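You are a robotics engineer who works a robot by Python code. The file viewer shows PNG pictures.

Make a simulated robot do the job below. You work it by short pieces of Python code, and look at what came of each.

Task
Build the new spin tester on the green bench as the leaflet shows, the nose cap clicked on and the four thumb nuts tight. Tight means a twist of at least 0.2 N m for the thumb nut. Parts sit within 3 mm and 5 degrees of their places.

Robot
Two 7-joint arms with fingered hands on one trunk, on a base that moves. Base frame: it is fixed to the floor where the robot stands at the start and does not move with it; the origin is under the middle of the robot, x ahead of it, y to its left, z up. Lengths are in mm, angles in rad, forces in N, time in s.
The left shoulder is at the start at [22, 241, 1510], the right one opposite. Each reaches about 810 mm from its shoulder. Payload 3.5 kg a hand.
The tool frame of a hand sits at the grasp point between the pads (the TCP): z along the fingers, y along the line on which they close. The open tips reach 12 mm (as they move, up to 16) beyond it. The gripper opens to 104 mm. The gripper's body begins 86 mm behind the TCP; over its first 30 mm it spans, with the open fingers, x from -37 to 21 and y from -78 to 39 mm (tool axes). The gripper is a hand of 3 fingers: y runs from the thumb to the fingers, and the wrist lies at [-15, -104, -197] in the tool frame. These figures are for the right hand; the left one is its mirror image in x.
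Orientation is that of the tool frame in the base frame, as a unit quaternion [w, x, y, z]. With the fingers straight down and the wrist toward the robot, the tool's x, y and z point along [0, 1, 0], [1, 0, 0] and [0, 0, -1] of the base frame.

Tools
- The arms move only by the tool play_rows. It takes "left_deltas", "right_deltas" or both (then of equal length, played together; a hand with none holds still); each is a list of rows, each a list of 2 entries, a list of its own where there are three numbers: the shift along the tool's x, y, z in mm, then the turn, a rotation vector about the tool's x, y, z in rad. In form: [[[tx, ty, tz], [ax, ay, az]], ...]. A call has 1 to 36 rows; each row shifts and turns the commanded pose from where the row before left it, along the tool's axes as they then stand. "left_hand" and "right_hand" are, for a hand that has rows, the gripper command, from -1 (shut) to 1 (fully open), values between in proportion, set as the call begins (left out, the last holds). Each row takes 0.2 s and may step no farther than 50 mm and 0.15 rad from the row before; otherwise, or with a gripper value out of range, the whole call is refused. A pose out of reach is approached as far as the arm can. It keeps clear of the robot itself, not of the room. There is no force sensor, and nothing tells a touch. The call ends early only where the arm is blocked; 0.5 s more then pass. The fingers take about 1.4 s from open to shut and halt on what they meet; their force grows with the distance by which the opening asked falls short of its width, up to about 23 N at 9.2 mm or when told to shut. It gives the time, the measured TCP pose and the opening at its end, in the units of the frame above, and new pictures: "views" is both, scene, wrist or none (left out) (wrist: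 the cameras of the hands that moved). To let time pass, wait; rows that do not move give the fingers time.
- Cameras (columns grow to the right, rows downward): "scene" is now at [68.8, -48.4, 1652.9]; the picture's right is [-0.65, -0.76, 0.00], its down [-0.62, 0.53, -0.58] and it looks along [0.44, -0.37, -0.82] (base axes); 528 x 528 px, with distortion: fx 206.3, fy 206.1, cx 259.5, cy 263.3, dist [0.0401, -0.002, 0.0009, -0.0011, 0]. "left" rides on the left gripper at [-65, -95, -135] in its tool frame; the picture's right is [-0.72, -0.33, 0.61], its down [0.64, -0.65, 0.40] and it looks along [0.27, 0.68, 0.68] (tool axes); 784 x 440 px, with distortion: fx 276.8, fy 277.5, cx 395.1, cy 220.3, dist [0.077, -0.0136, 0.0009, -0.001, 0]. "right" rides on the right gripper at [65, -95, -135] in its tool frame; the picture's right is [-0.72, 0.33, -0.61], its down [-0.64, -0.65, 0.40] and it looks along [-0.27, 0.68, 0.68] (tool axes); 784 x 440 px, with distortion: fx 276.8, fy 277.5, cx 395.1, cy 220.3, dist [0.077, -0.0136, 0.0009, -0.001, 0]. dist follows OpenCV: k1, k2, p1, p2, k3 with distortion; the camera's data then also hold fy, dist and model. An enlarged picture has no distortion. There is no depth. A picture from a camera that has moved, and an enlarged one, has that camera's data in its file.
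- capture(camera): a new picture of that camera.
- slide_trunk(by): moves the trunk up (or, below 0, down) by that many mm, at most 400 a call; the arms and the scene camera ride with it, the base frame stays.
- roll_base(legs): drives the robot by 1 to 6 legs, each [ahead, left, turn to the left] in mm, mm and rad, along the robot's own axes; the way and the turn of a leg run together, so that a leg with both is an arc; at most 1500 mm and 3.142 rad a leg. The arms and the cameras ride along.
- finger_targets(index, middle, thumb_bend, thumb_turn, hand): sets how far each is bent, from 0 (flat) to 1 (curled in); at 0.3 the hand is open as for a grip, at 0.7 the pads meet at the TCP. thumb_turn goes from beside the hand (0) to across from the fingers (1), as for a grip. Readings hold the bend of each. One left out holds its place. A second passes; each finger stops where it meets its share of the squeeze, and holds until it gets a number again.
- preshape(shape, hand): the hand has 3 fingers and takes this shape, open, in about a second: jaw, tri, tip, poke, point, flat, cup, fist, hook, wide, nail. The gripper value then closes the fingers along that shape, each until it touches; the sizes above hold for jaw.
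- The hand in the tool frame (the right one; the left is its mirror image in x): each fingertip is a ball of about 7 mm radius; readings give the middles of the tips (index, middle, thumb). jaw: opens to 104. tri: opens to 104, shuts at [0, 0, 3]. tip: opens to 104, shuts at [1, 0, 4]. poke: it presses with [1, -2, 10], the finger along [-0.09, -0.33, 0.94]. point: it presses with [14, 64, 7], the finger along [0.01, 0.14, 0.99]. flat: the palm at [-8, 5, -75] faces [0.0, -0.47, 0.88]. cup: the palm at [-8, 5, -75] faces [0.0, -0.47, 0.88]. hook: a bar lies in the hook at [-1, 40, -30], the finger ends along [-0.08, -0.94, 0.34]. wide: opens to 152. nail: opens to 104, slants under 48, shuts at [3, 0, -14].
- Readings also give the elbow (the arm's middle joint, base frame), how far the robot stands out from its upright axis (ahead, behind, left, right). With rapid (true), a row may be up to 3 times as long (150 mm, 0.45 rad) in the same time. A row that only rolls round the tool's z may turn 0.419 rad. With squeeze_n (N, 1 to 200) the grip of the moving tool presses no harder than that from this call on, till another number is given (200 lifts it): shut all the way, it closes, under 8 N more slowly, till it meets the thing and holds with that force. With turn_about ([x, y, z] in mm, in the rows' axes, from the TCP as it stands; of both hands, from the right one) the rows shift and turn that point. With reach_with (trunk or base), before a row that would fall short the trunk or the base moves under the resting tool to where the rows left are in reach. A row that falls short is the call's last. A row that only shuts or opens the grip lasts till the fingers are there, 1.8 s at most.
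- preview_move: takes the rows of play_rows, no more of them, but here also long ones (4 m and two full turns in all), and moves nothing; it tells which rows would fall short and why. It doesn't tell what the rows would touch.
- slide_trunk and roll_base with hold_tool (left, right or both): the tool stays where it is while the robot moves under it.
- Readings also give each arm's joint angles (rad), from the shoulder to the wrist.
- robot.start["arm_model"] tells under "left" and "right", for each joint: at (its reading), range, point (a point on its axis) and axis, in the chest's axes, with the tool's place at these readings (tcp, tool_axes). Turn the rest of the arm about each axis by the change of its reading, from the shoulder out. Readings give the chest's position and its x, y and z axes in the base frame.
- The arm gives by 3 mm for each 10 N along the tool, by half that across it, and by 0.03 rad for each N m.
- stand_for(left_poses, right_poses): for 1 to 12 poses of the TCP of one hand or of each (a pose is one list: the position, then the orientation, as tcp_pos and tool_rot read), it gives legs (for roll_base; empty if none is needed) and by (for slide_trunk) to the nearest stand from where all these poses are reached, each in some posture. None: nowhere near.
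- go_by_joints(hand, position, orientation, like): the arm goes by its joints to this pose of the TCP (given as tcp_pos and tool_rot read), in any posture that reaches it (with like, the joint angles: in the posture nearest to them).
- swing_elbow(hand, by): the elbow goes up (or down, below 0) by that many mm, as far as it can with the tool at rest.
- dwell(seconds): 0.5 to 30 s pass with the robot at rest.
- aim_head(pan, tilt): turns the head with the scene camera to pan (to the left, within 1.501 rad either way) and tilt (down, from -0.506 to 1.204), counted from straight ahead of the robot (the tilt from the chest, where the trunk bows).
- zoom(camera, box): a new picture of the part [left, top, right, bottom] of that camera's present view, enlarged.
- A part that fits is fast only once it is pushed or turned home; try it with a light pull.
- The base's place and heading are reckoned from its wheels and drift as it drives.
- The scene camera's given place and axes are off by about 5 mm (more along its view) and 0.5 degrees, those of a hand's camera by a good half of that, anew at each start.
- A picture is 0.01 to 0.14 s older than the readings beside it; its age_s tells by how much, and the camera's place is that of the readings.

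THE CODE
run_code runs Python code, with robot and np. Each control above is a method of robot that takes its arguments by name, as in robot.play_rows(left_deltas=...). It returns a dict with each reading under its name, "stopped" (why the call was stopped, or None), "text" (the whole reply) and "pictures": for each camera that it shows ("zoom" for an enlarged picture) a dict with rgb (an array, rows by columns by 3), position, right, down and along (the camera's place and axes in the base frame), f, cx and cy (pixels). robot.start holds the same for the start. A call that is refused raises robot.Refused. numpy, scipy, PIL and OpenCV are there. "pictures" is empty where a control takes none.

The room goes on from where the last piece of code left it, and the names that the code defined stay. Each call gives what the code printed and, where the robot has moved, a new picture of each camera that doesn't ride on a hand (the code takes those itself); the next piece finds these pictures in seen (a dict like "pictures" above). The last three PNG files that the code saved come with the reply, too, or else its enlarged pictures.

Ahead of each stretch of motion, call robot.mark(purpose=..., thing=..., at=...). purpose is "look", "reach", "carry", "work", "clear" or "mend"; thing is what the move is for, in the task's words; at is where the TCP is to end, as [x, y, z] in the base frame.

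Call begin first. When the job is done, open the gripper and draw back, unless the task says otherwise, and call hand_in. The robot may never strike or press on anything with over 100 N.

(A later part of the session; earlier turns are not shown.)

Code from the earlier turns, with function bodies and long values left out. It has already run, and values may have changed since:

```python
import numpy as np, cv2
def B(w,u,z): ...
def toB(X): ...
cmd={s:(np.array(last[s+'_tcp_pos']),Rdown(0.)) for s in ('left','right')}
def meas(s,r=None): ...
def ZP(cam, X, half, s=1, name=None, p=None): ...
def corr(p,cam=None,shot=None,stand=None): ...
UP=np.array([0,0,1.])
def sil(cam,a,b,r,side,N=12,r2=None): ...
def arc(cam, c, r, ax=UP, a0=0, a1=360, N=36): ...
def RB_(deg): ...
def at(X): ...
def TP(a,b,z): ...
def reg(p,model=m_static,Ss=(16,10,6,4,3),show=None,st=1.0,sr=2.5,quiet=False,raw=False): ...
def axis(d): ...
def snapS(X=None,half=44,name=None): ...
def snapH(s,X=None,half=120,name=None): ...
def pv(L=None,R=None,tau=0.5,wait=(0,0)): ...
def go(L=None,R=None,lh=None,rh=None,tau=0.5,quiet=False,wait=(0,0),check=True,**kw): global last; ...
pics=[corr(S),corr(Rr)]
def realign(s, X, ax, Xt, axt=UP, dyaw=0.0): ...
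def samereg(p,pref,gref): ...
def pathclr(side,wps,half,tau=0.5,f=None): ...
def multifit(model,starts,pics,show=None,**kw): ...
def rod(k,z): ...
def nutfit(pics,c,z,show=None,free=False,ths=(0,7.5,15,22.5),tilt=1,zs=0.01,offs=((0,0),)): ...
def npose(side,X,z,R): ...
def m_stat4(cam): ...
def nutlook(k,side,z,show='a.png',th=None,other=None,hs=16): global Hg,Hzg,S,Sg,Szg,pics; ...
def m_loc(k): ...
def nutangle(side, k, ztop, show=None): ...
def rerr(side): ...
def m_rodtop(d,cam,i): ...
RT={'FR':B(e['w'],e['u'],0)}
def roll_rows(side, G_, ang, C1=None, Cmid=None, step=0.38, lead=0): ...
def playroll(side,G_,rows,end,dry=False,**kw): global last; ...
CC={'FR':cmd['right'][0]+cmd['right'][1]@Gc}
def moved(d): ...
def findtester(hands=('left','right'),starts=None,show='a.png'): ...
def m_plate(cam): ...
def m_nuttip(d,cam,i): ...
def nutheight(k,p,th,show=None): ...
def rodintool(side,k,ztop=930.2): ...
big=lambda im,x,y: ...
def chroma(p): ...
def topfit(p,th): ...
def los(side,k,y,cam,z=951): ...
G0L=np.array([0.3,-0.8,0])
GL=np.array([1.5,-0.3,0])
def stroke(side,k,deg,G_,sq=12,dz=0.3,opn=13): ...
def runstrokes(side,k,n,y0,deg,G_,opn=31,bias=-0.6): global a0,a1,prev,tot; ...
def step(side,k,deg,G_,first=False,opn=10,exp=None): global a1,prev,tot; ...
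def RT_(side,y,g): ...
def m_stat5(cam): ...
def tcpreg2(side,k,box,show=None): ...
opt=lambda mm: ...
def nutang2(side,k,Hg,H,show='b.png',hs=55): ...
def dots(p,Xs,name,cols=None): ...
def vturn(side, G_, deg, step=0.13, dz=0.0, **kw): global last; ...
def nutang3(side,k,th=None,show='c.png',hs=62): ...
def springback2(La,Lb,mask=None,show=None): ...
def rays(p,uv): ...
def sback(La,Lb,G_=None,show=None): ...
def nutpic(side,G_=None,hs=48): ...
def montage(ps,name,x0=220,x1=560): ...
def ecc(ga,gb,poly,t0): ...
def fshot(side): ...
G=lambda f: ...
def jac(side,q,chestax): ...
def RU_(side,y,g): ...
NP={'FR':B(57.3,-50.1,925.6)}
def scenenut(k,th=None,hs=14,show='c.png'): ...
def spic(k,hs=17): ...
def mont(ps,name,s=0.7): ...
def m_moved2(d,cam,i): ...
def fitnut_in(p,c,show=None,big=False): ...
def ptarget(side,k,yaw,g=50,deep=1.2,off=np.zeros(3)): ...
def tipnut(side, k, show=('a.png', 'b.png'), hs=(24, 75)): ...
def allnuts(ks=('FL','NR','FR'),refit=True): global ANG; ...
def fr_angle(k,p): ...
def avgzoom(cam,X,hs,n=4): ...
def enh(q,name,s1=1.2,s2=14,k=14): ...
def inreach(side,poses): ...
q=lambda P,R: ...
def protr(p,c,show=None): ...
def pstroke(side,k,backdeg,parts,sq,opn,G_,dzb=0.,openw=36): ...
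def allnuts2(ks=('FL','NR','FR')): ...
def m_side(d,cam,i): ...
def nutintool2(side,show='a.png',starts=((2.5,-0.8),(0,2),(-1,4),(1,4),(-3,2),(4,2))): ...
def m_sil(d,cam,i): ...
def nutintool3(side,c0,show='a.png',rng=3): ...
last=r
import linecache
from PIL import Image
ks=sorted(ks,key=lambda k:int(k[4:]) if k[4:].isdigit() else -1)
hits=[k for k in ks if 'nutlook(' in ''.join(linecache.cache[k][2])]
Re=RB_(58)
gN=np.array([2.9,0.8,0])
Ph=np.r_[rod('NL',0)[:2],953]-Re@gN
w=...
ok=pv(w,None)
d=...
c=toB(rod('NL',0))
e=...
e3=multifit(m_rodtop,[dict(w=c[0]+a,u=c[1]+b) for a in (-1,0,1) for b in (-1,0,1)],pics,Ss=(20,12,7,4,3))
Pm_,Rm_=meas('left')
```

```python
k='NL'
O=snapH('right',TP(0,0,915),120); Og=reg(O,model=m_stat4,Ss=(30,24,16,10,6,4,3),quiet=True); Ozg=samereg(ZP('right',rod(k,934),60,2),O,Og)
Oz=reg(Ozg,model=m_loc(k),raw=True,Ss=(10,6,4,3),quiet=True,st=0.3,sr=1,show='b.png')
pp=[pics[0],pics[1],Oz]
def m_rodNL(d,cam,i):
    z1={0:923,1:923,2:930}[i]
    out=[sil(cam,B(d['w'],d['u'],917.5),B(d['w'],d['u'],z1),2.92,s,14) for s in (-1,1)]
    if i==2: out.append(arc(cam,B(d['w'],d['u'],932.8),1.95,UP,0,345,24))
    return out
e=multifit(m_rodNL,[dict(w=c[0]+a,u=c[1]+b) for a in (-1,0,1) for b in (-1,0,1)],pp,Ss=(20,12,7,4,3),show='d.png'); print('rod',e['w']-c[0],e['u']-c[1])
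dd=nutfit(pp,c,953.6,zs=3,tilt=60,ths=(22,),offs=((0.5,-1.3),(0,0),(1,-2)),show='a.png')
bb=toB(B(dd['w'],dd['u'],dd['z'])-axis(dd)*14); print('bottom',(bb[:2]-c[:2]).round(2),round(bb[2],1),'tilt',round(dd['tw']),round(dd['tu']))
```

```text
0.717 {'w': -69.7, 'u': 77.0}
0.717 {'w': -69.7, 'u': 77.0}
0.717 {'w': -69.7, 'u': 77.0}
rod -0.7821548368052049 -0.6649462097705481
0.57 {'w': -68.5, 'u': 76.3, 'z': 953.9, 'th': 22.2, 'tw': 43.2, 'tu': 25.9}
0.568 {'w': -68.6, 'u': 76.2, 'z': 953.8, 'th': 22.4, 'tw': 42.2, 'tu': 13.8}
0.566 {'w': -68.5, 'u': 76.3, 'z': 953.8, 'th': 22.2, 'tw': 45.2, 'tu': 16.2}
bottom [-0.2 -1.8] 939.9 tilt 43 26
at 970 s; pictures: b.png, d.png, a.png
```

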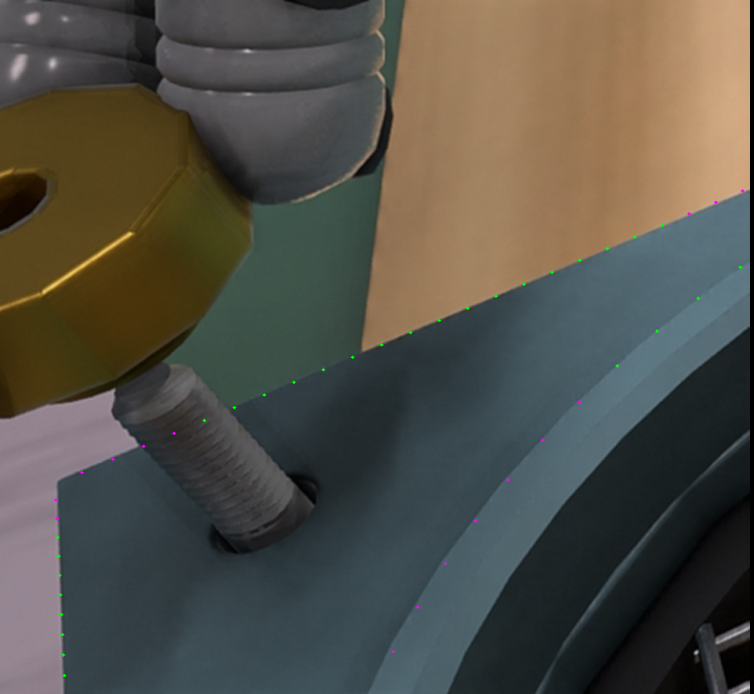

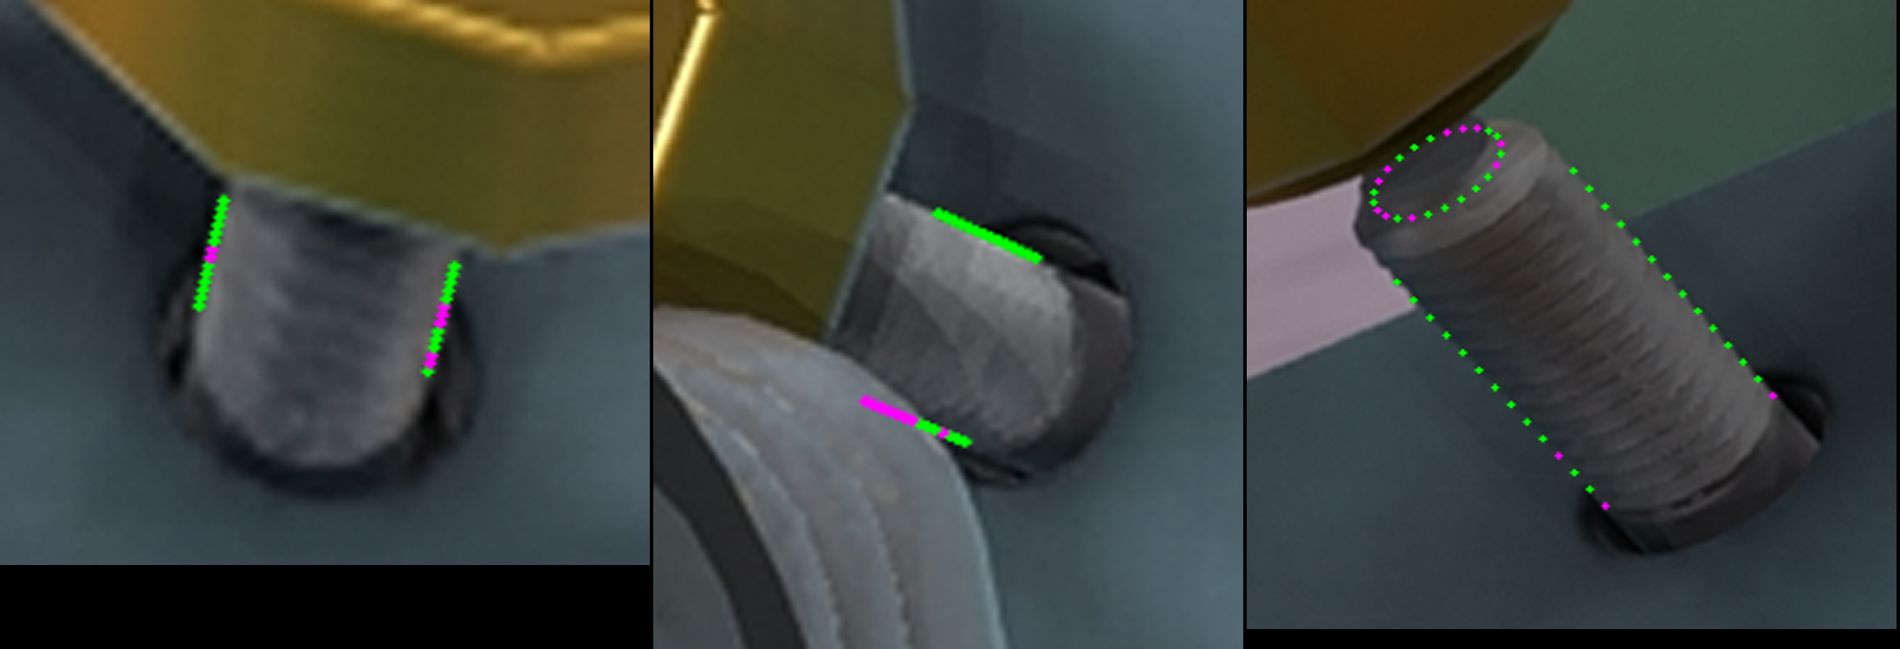

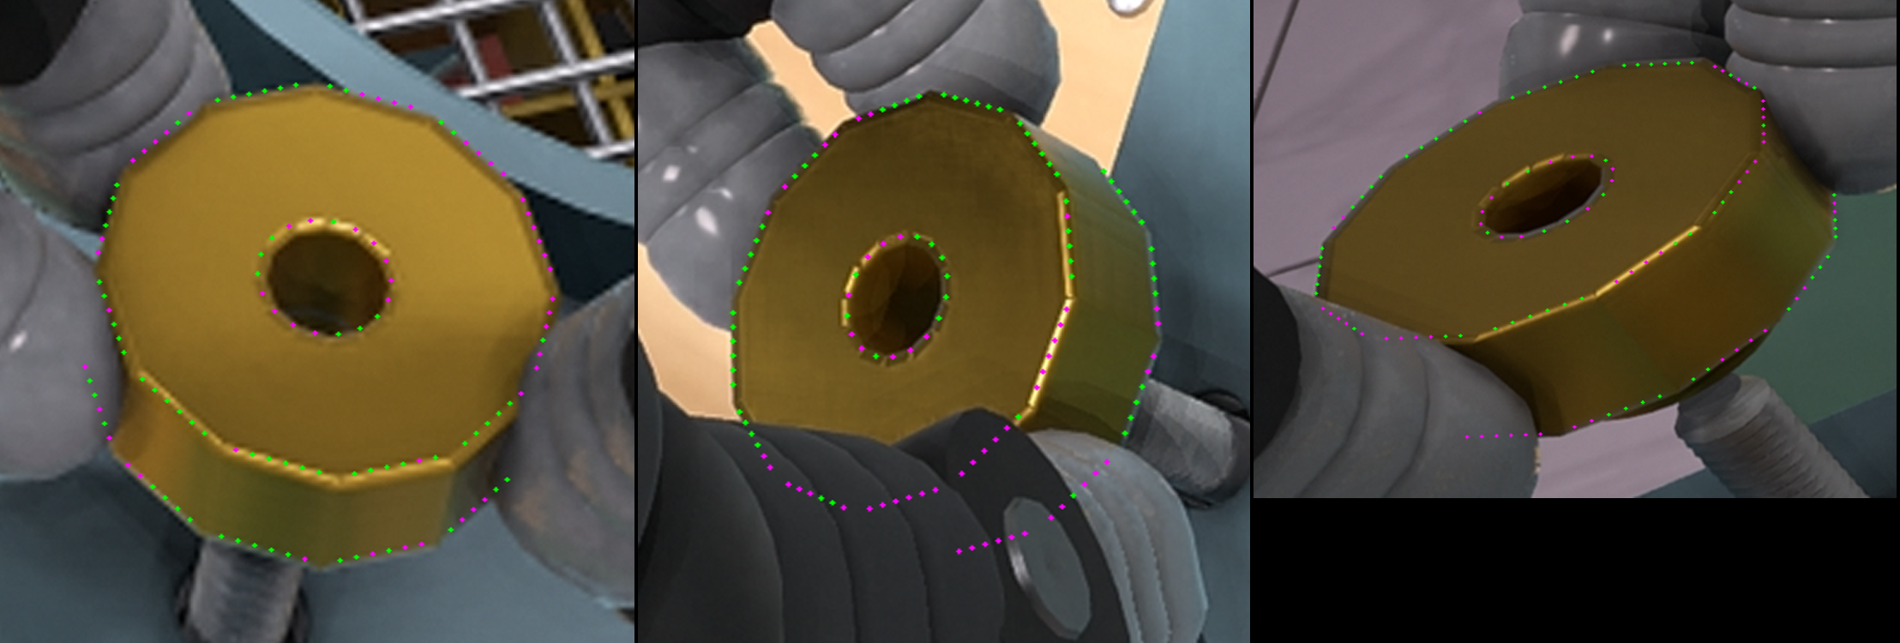

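```python
RT['NL']=B(e['w'],e['u'],0)
X=B(dd['w'],dd['u'],dd['z'])-axis(dd)*14; ax=axis(dd); ax=ax*0.7+np.array(UP)*0.3; ax/=np.linalg.norm(ax)
Pn,Rn=realign('left',X,ax,np.r_[RT['NL'][:2],X[2]-5])
go([(Pn,Rn,20)],None,tau=0.2,quiet=True); rerr('left')
def lookNL(z,th):
    global pp,dd,e
    k='NL'
    S=snapS(TP(0,0,910),56); Sg=reg(S,model=m_stat4,quiet=True); Szg=samereg(ZP('scene',rod(k,z-10),18,2),S,Sg)
    Szg=reg(Szg,model=m_loc(k),raw=True,Ss=(10,6,4,3),quiet=True,st=0.3,sr=1)
    H=snapH('left',rod(k,920),200); Hg=reg(H,model=m_stat4,Ss=(24,16,10,6,4,3),quiet=True); Hzg=samereg(ZP('left',rod(k,z-10),100,2),H,Hg)
    Hzg=reg(Hzg,model=m_loc(k),raw=True,Ss=(10,6,4,3),quiet=True,st=0.3,sr=1)
    O=snapH('right',TP(0,0,915),120); Og=reg(O,model=m_stat4,Ss=(30,24,16,10,6,4,3),quiet=True); Ozg=samereg(ZP('right',rod(k,z-14),60,2),O,Og)
    Oz=reg(Ozg,model=m_loc(k),raw=True,Ss=(10,6,4,3),quiet=True,st=0.3,sr=1)
    pp=[Szg,Hzg,Oz]; c=toB(rod(k,0))
    dd=nutfit(pp,c,z,zs=3,tilt=60,ths=(th,),offs=((-0.8,-0.7),(0,0),(-1.5,-1.5),(-1.5,0),(0,-1.5)),show='a.png')
    bb=toB(B(dd['w'],dd['u'],dd['z'])-axis(dd)*14); print('bottom to the rod',(bb[:2]-toB(RT['NL'])[:2]).round(2),round(bb[2],1),'tilt',round(dd['tw']),round(dd['tu']))
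    Image.fromarray(Oz['rgb']).resize((1176,660)).save('b.png')
lookNL(948.8,22)
```

```text
3 rows: ['every row is in reach']
err tool [ 1.7 -0.6  0.7] rot [-1.8 -4.1 -5.7] tips [[-5.6, 14.3, 4.0], [10.7, 13.0, 4.5], [0.7, -18.6, 2.8]] [0.64, 0.65, 0.62, 1.0] t 971.4
0.538 {'w': -69.8, 'u': 76.9, 'z': 948.2, 'th': 21.6, 'tw': 11.8, 'tu': 2.4}
0.537 {'w': -69.8, 'u': 76.9, 'z': 948.2, 'th': 21.6, 'tw': 10.0, 'tu': 2.7}
0.537 {'w': -69.9, 'u': 76.9, 'z': 948.3, 'th': 21.9, 'tw': -0.5, 'tu': -0.0}
bottom to the rod [-0.2 -0.1] 934.2 tilt 12 2
at 971 s; pictures: scene, a.png, b.png
```

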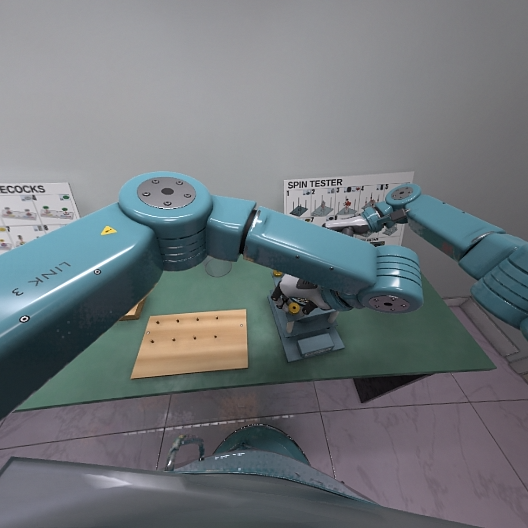

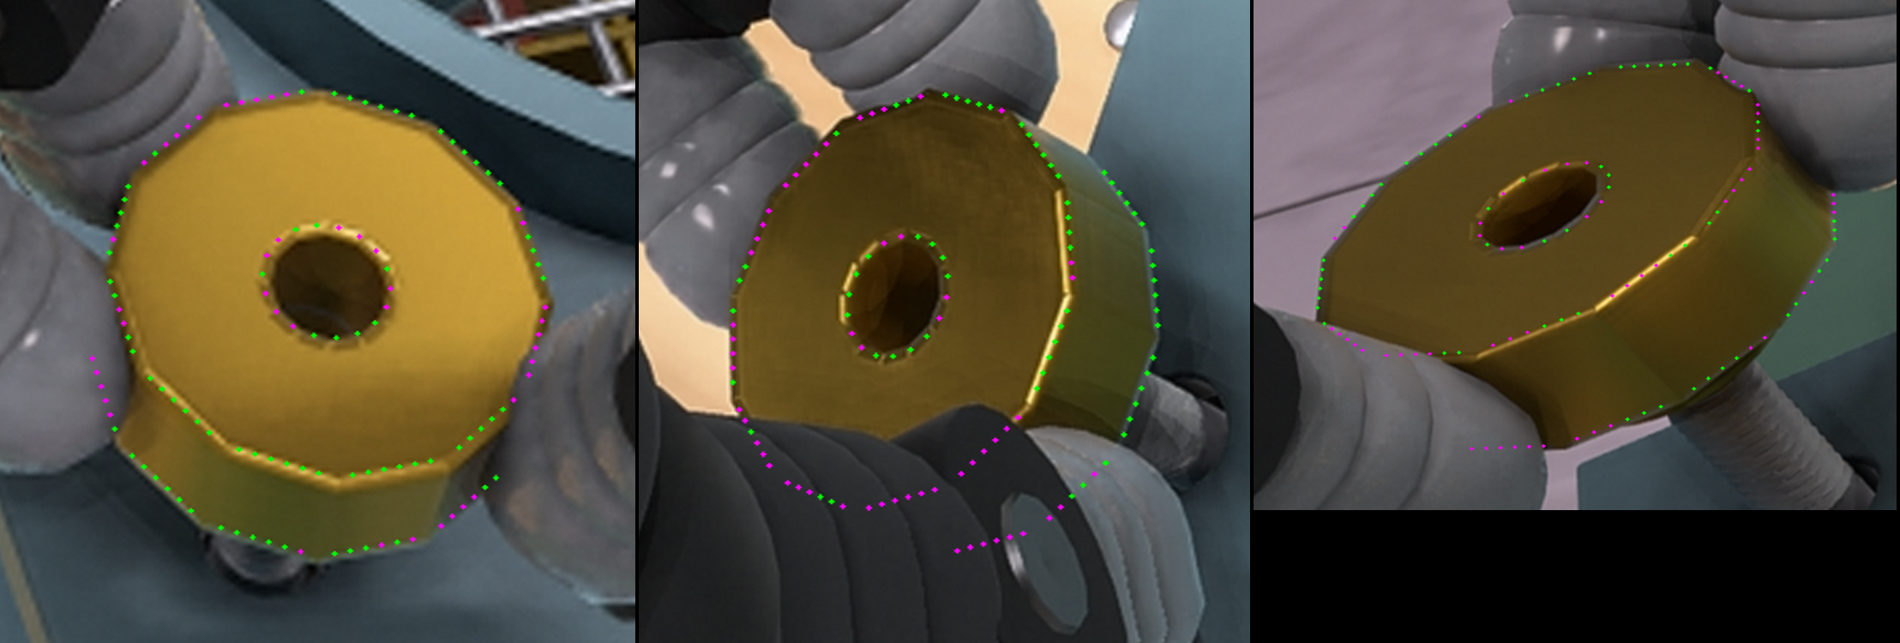

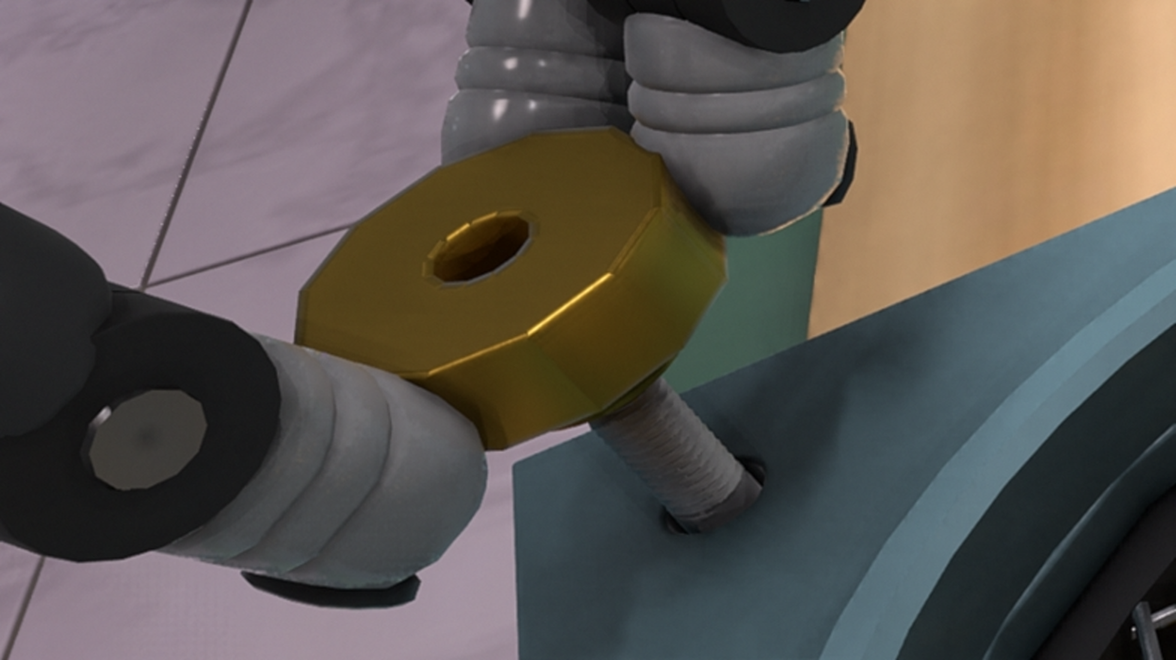

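```python
P,R=cmd['left']; dl=B(0.15,0.1,0)-B(0,0,0)
go([(P+dl+[0,0,-2],R,15),(P+dl+[0,0,-14.8],R,20)],None,tau=0.2,quiet=True); rerr('left')
a0=nutangle('left','NL',934.4,show='a.png')
rt,zr=rodintool('left','NL',934.4)
for deg in (160,190,202,215,230):
    rows,end=roll_rows('left',G0L,np.radians(deg)); print(deg,playroll('left',G0L,rows,end,dry=True).split('\n')[0][:200])
q=ZP('right',rod('NL',928),50,2,name='b.png')
```

```text
5 rows: ['every row is in reach']
err tool [ 1.1  0.3 -1.2] rot [-0.  -5.  -3.8] tips [[-5.6, 14.3, 4.0], [10.7, 13.0, 4.5], [-0.2, -18.4, 2.7]] [0.64, 0.66, 0.61, 1.0] t 972.7
nut angle 23.0 (score 0.43), to hand 25.2, tip depth 1.88 (score 0.67), seen offset -1.6 -1.6
cmd z 933.3, measured z 934.4, by the plate z 935.3; grip point off the rod [-1.4  1. ]
0.424 {'w': -70.6, 'u': 76.1, 'th': 21.9}
0.42 {'w': -70.6, 'u': 76.1, 'th': 22.0}
0.36 {'w': -69.3, 'u': 77.0, 'th': -7.2}
rod in tool: by the plate [ 0.7 -1.3 -0.1] by the nut [ 1.1 -2.1 -0.1] nut angle 21.9
160 every row is in reach
190 every row is in reach
202 every row is in reach
215 every row is in reach
230 every row is in reach
at 973 s; pictures: scene, a.png, b.png
```

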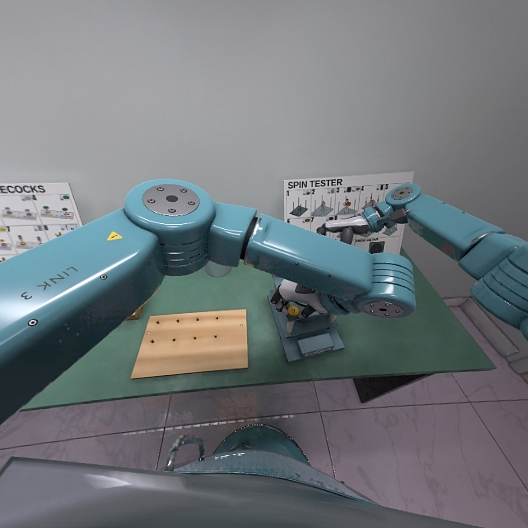

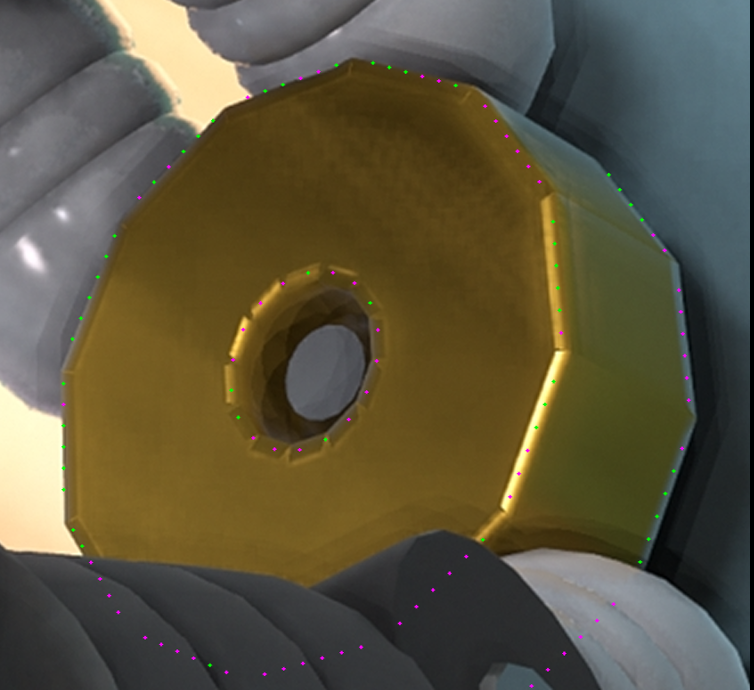

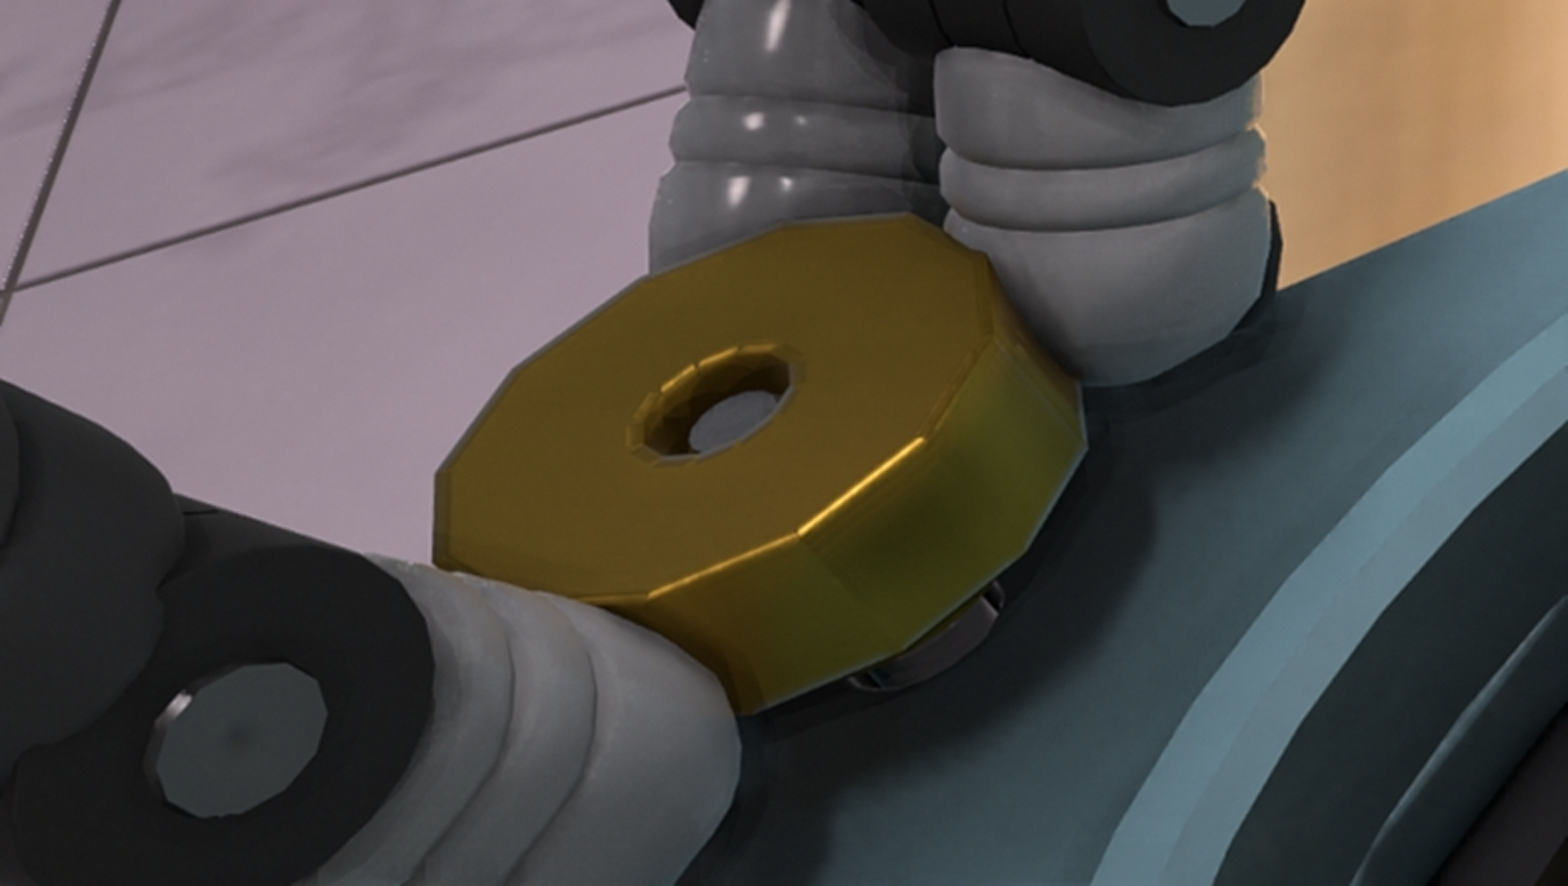

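```python
robot.mark(purpose='work',thing='thumb nut (near left): screw down',at=at(cmd['left'][0]))
G1L=np.array([0.8,-1.1,0]); P,R=cmd['left']; Pm_,Rm_=meas('left'); C=0.4*(P+R@G1L)+0.6*(Pm_+Rm_@G1L); C[2]=P[2]; CC['NL']=C.copy()
print(toB(C),toB(RT['NL']))
rows,end=roll_rows('left',G1L,np.radians(230),Cmid=C+[0,0,-0.3],C1=C+[0,0,-0.6]); playroll('left',G1L,rows,end,squeeze_n=12)
a1=nutangle('left','NL',933.8,show='a.png'); print(last['left_joint angles'],last['chest position'])
q=ZP('right',rod('NL',925),45,2,name='b.png'); q=ZP('scene',rod('NL',925),20,2,name='c.png')
```

```text
[-69.5  76.4 933.3] [-69.7  77.    0. ]
yaw -172 err tool [-0.2  0.8 -0.8] rot [-4.1  1.7 -4.5] tips [[-5.9, 15.0, 4.3], [10.7, 13.0, 4.5], [1.2, -18.4, 1.6]] [0.64, 0.65, 0.62, 1.0] t 976.2
nut angle 4.4 (score 0.43), to hand 26.7, tip depth 1.29 (score 0.68), seen offset -1.6 -1.3
[1.546, 0.038, -1.634, 1.215, 2.105, -1.518, -1.698] [148.7, -406.5, 1213.9]
at 976 s; pictures: scene, a.png, b.png, c.png
```

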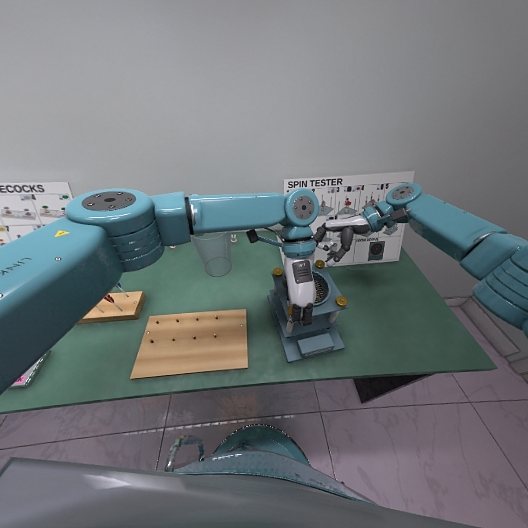

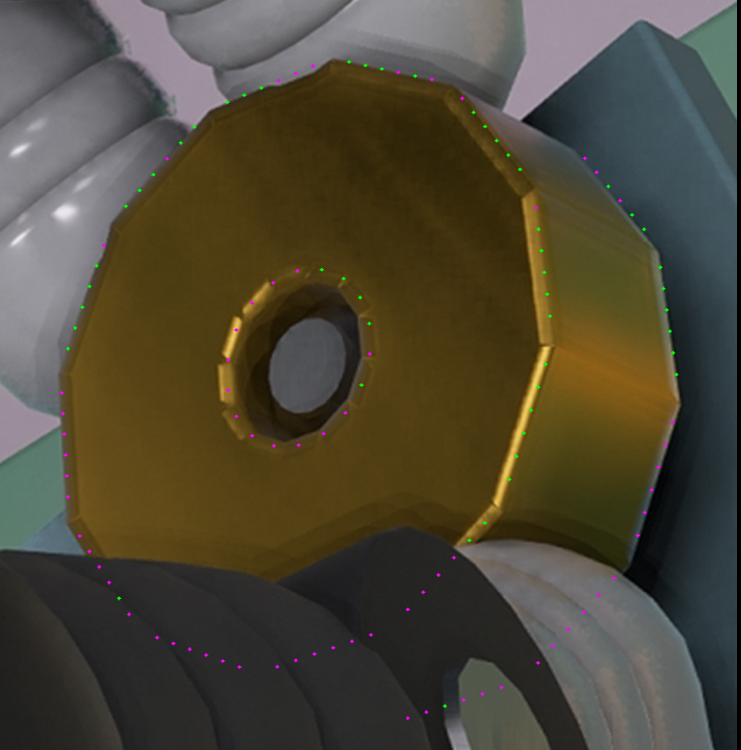

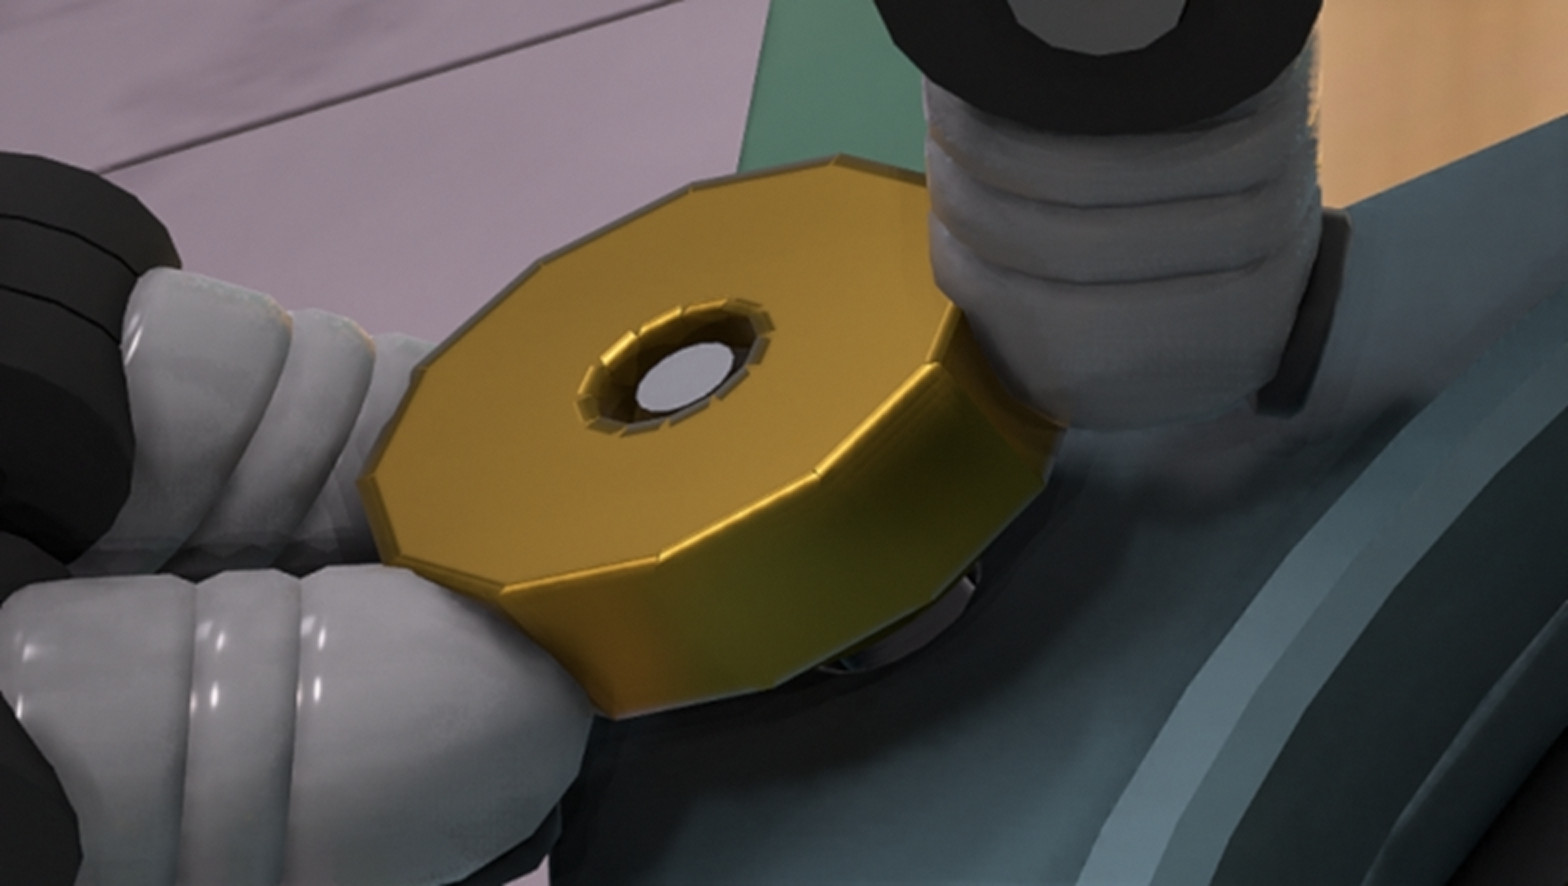

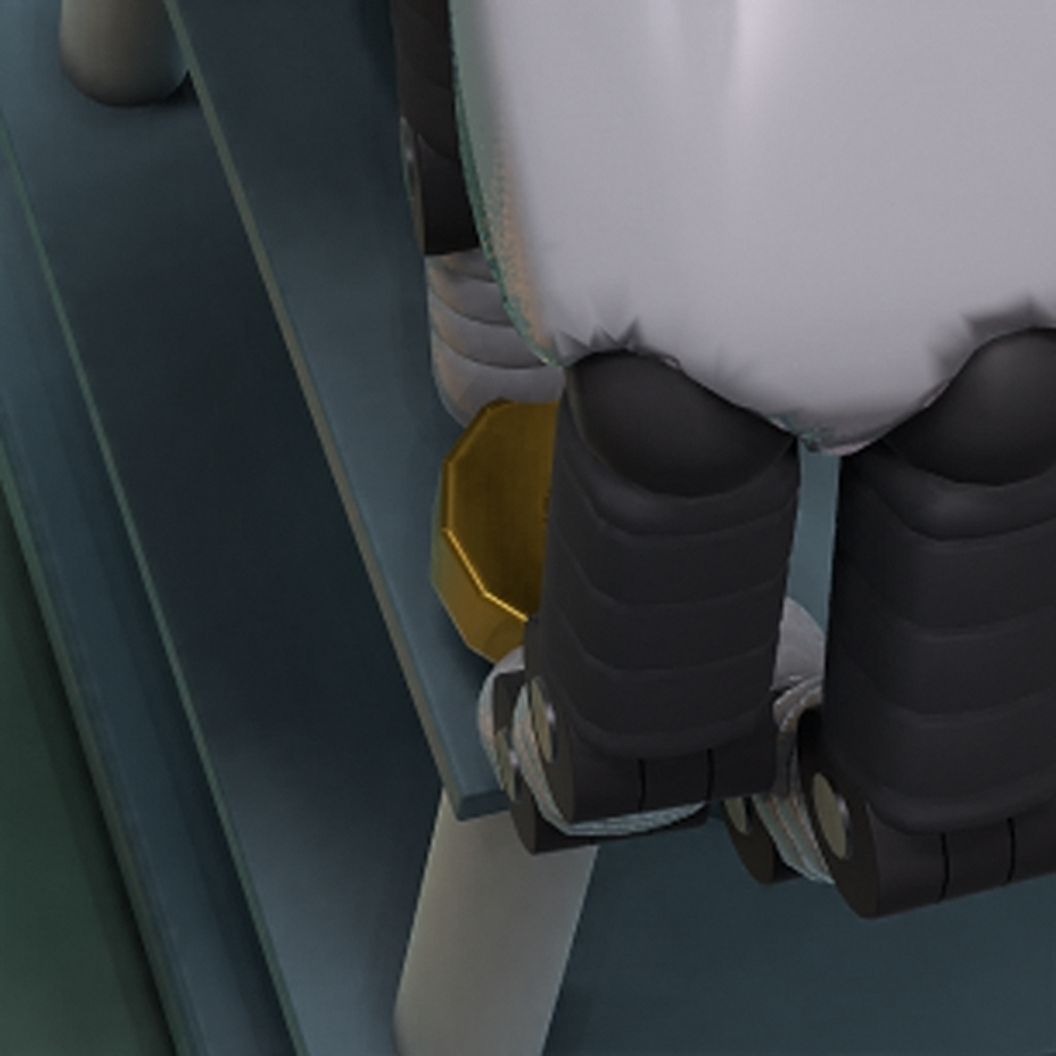

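```python
tot=229; prev=4.4
runstrokes('left','NL',2,58,230,GL)
q=ZP('right',rod('NL',925),45,2,name='b.png')
```

```text
yaw 58 err tool [ 0.  -1.6 -0.4] rot [-0.6 -6.3 -1.2] tips [[-5.8, 22.3, 4.3], [10.5, 22.5, 4.0], [1.9, -24.1, 3.2]] [0.58, 0.58, 0.58, 1.0] t 980.8
nut angle 3.8 (score 0.52), to hand 5.9, tip depth 1.32 (score 0.69), seen offset -0.9 -1.2
yaw -172 err tool [-0.   1.3 -0.6] rot [-2.6  3.  -1.4] tips [[-5.4, 14.9, 4.4], [10.7, 15.0, 3.1], [1.6, -19.2, 3.1]] [0.64, 0.65, 0.62, 1.0] t 985.0
nut angle 17.4 (score 0.43), to hand 9.5, tip depth 0.61 (score 0.66), seen offset -1.8 -2.8
advance 226 total 456
yaw 58 err tool [ 1.6 -1.3 -1.2] rot [ 0.2 -4.5  2.5] tips [[-5.5, 21.3, 4.6], [10.4, 21.5, 4.3], [-0.1, -22.7, 2.8]] [0.58, 0.58, 0.57, 1.0] t 989.4
nut angle 17.8 (score 0.49), to hand 19.6, tip depth 0.55 (score 0.69), seen offset -2.3 -1.6
yaw -172 err tool [-1.3  0.4 -1. ] rot [-1.1  4.3  2.9] tips [[-5.8, 15.3, 2.3], [11.0, 15.6, 3.2], [-0.4, -17.0, 2.6]] [0.65, 0.64, 0.62, 1.0] t 993.7
nut angle 20.7 (score 0.36), to hand 12.5, tip depth -0.11 (score 0.69), seen offset -1.4 -2.7
advance 237 total 693
at 994 s; pictures: scene, a.png, b.png
```

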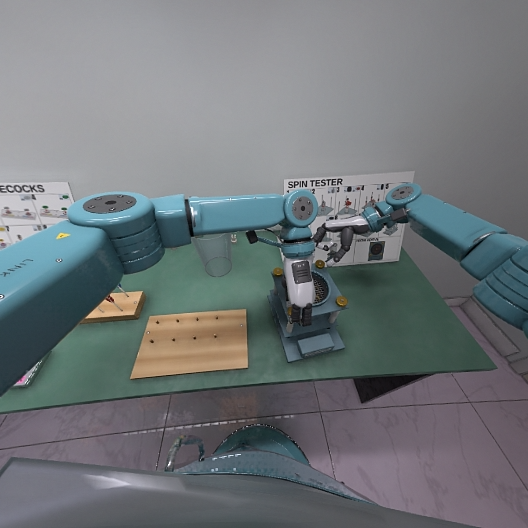

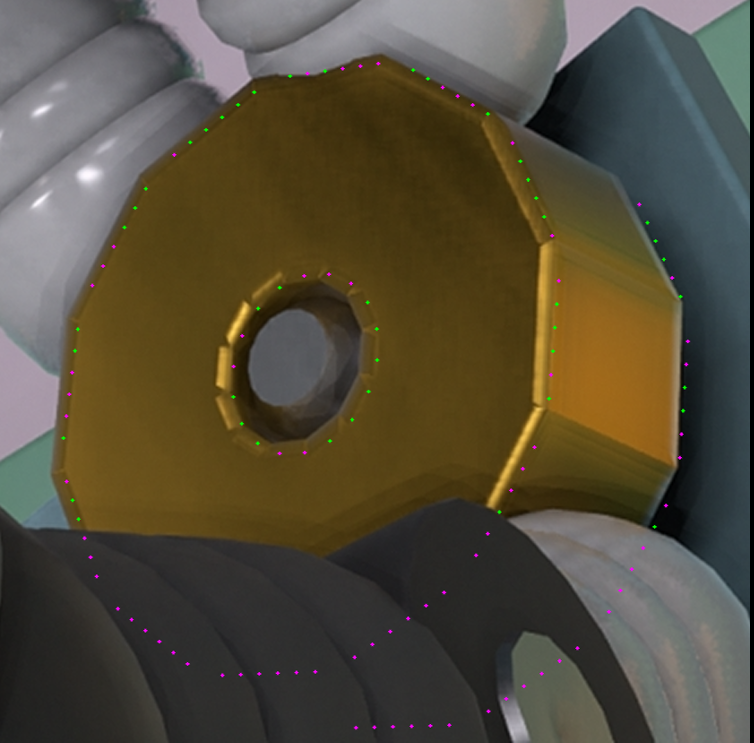

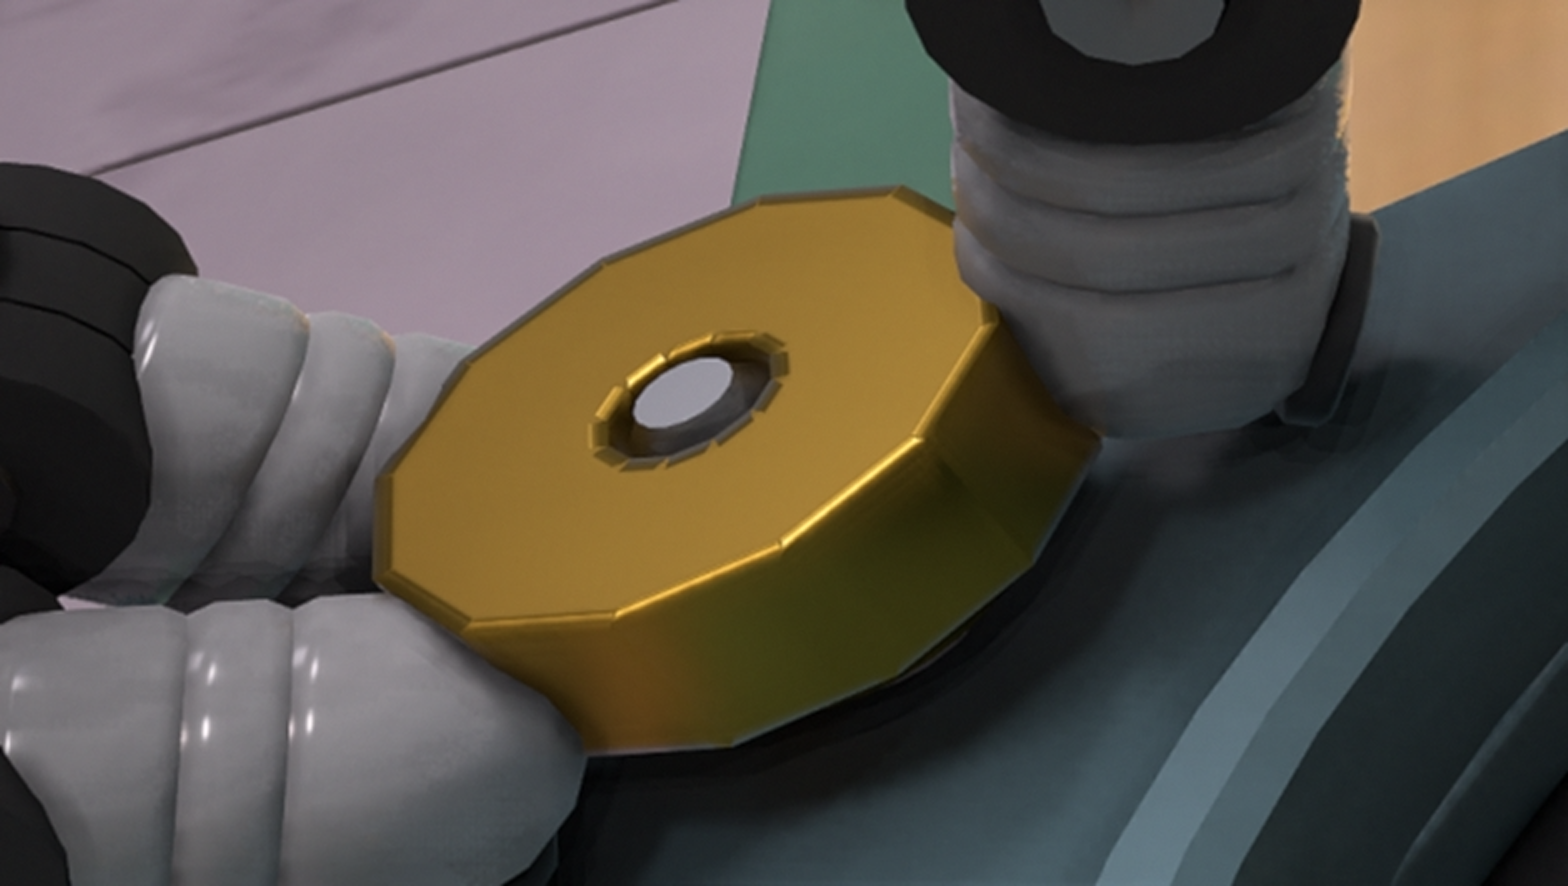

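```python
dm,_=findtester(hands=(),starts=[dict(dw=0,du=0,dth=0)]) if False else (None,None)
allnuts2()
```

```text
FL at 48.7 95.9 score 0.72 angle to the rods 3.9 (change +0.3) protrusion 2.43
NR at -50.5 -41.7 score 0.67 angle to the rods 17.3 (change +0.6) protrusion 2.24
FR at 67.8 -22.6 score 0.67 angle to the rods 1.0 (change +0.4) protrusion 2.41
rods heading 9.2
at 994 s; pictures: 3345_zoom.png, 3347_zoom.png, 3349_zoom.png
```

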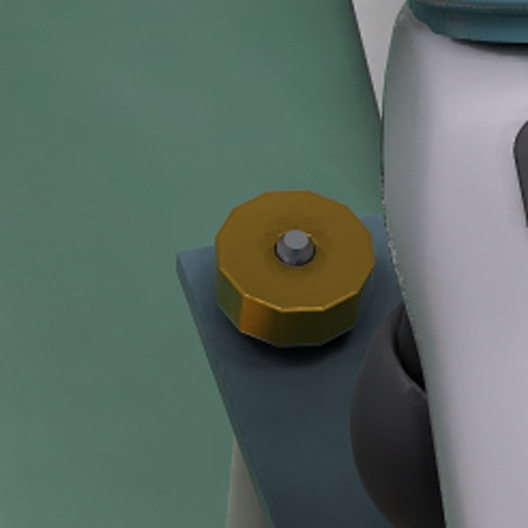

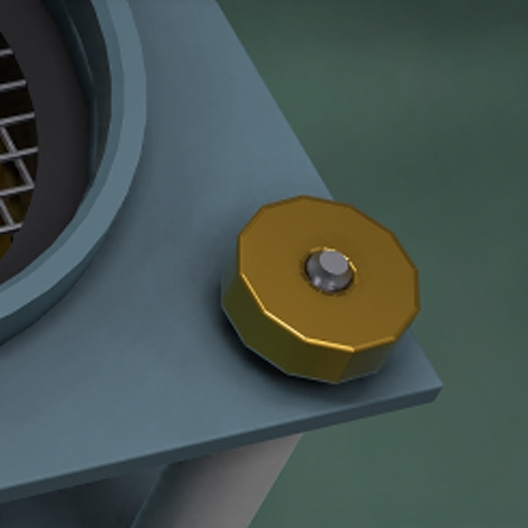

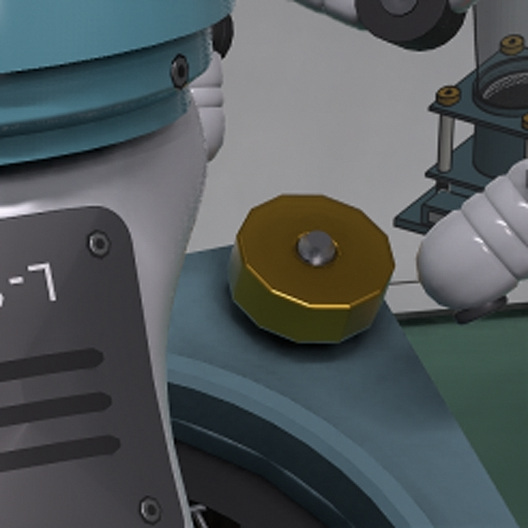

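```python
ims=[]
for k in ('FL','NR','FR'):
    for rep in range(2):
        p=corr(ZP('scene',rod(k,927),14-4*rep,2)); print(k,protr(p,toB(NP[k]),show='t.png'))
    ims.append(Image.open('t.png').copy().resize((620,620)))
im=Image.new('RGB',(1860,620))
for i,x in enumerate(ims): im.paste(x,(620*i,0))
im.save('v.png')
import glob,os
print(sorted(glob.glob('*.png'),key=os.path.getmtime)[-30:])
```

```text
FL (2.42, 0.89, 12.89, 13.1)
FL (2.43, 0.89, 12.88, 13.2)
NR (2.23, 0.82, 12.91, 26.7)
NR (2.31, 0.81, 12.9, 26.4)
FR (2.41, 0.71, 12.9, 10.2)
FR (2.41, 0.75, 12.91, 10.2)
['sc.png', 'f2.png', 'f.png', 's2.png', 's0.png', 'm.png', 'l.png', 's.png', 'c2.png', 'r.png', 'p.png', 'scene_now.png', 'left_now.png', 'right_now.png', 'd.png', 'c.png', 'a.png', 'b.png', 't.png', 'v.png']
at 994 s; pictures: t.png, v.png
```

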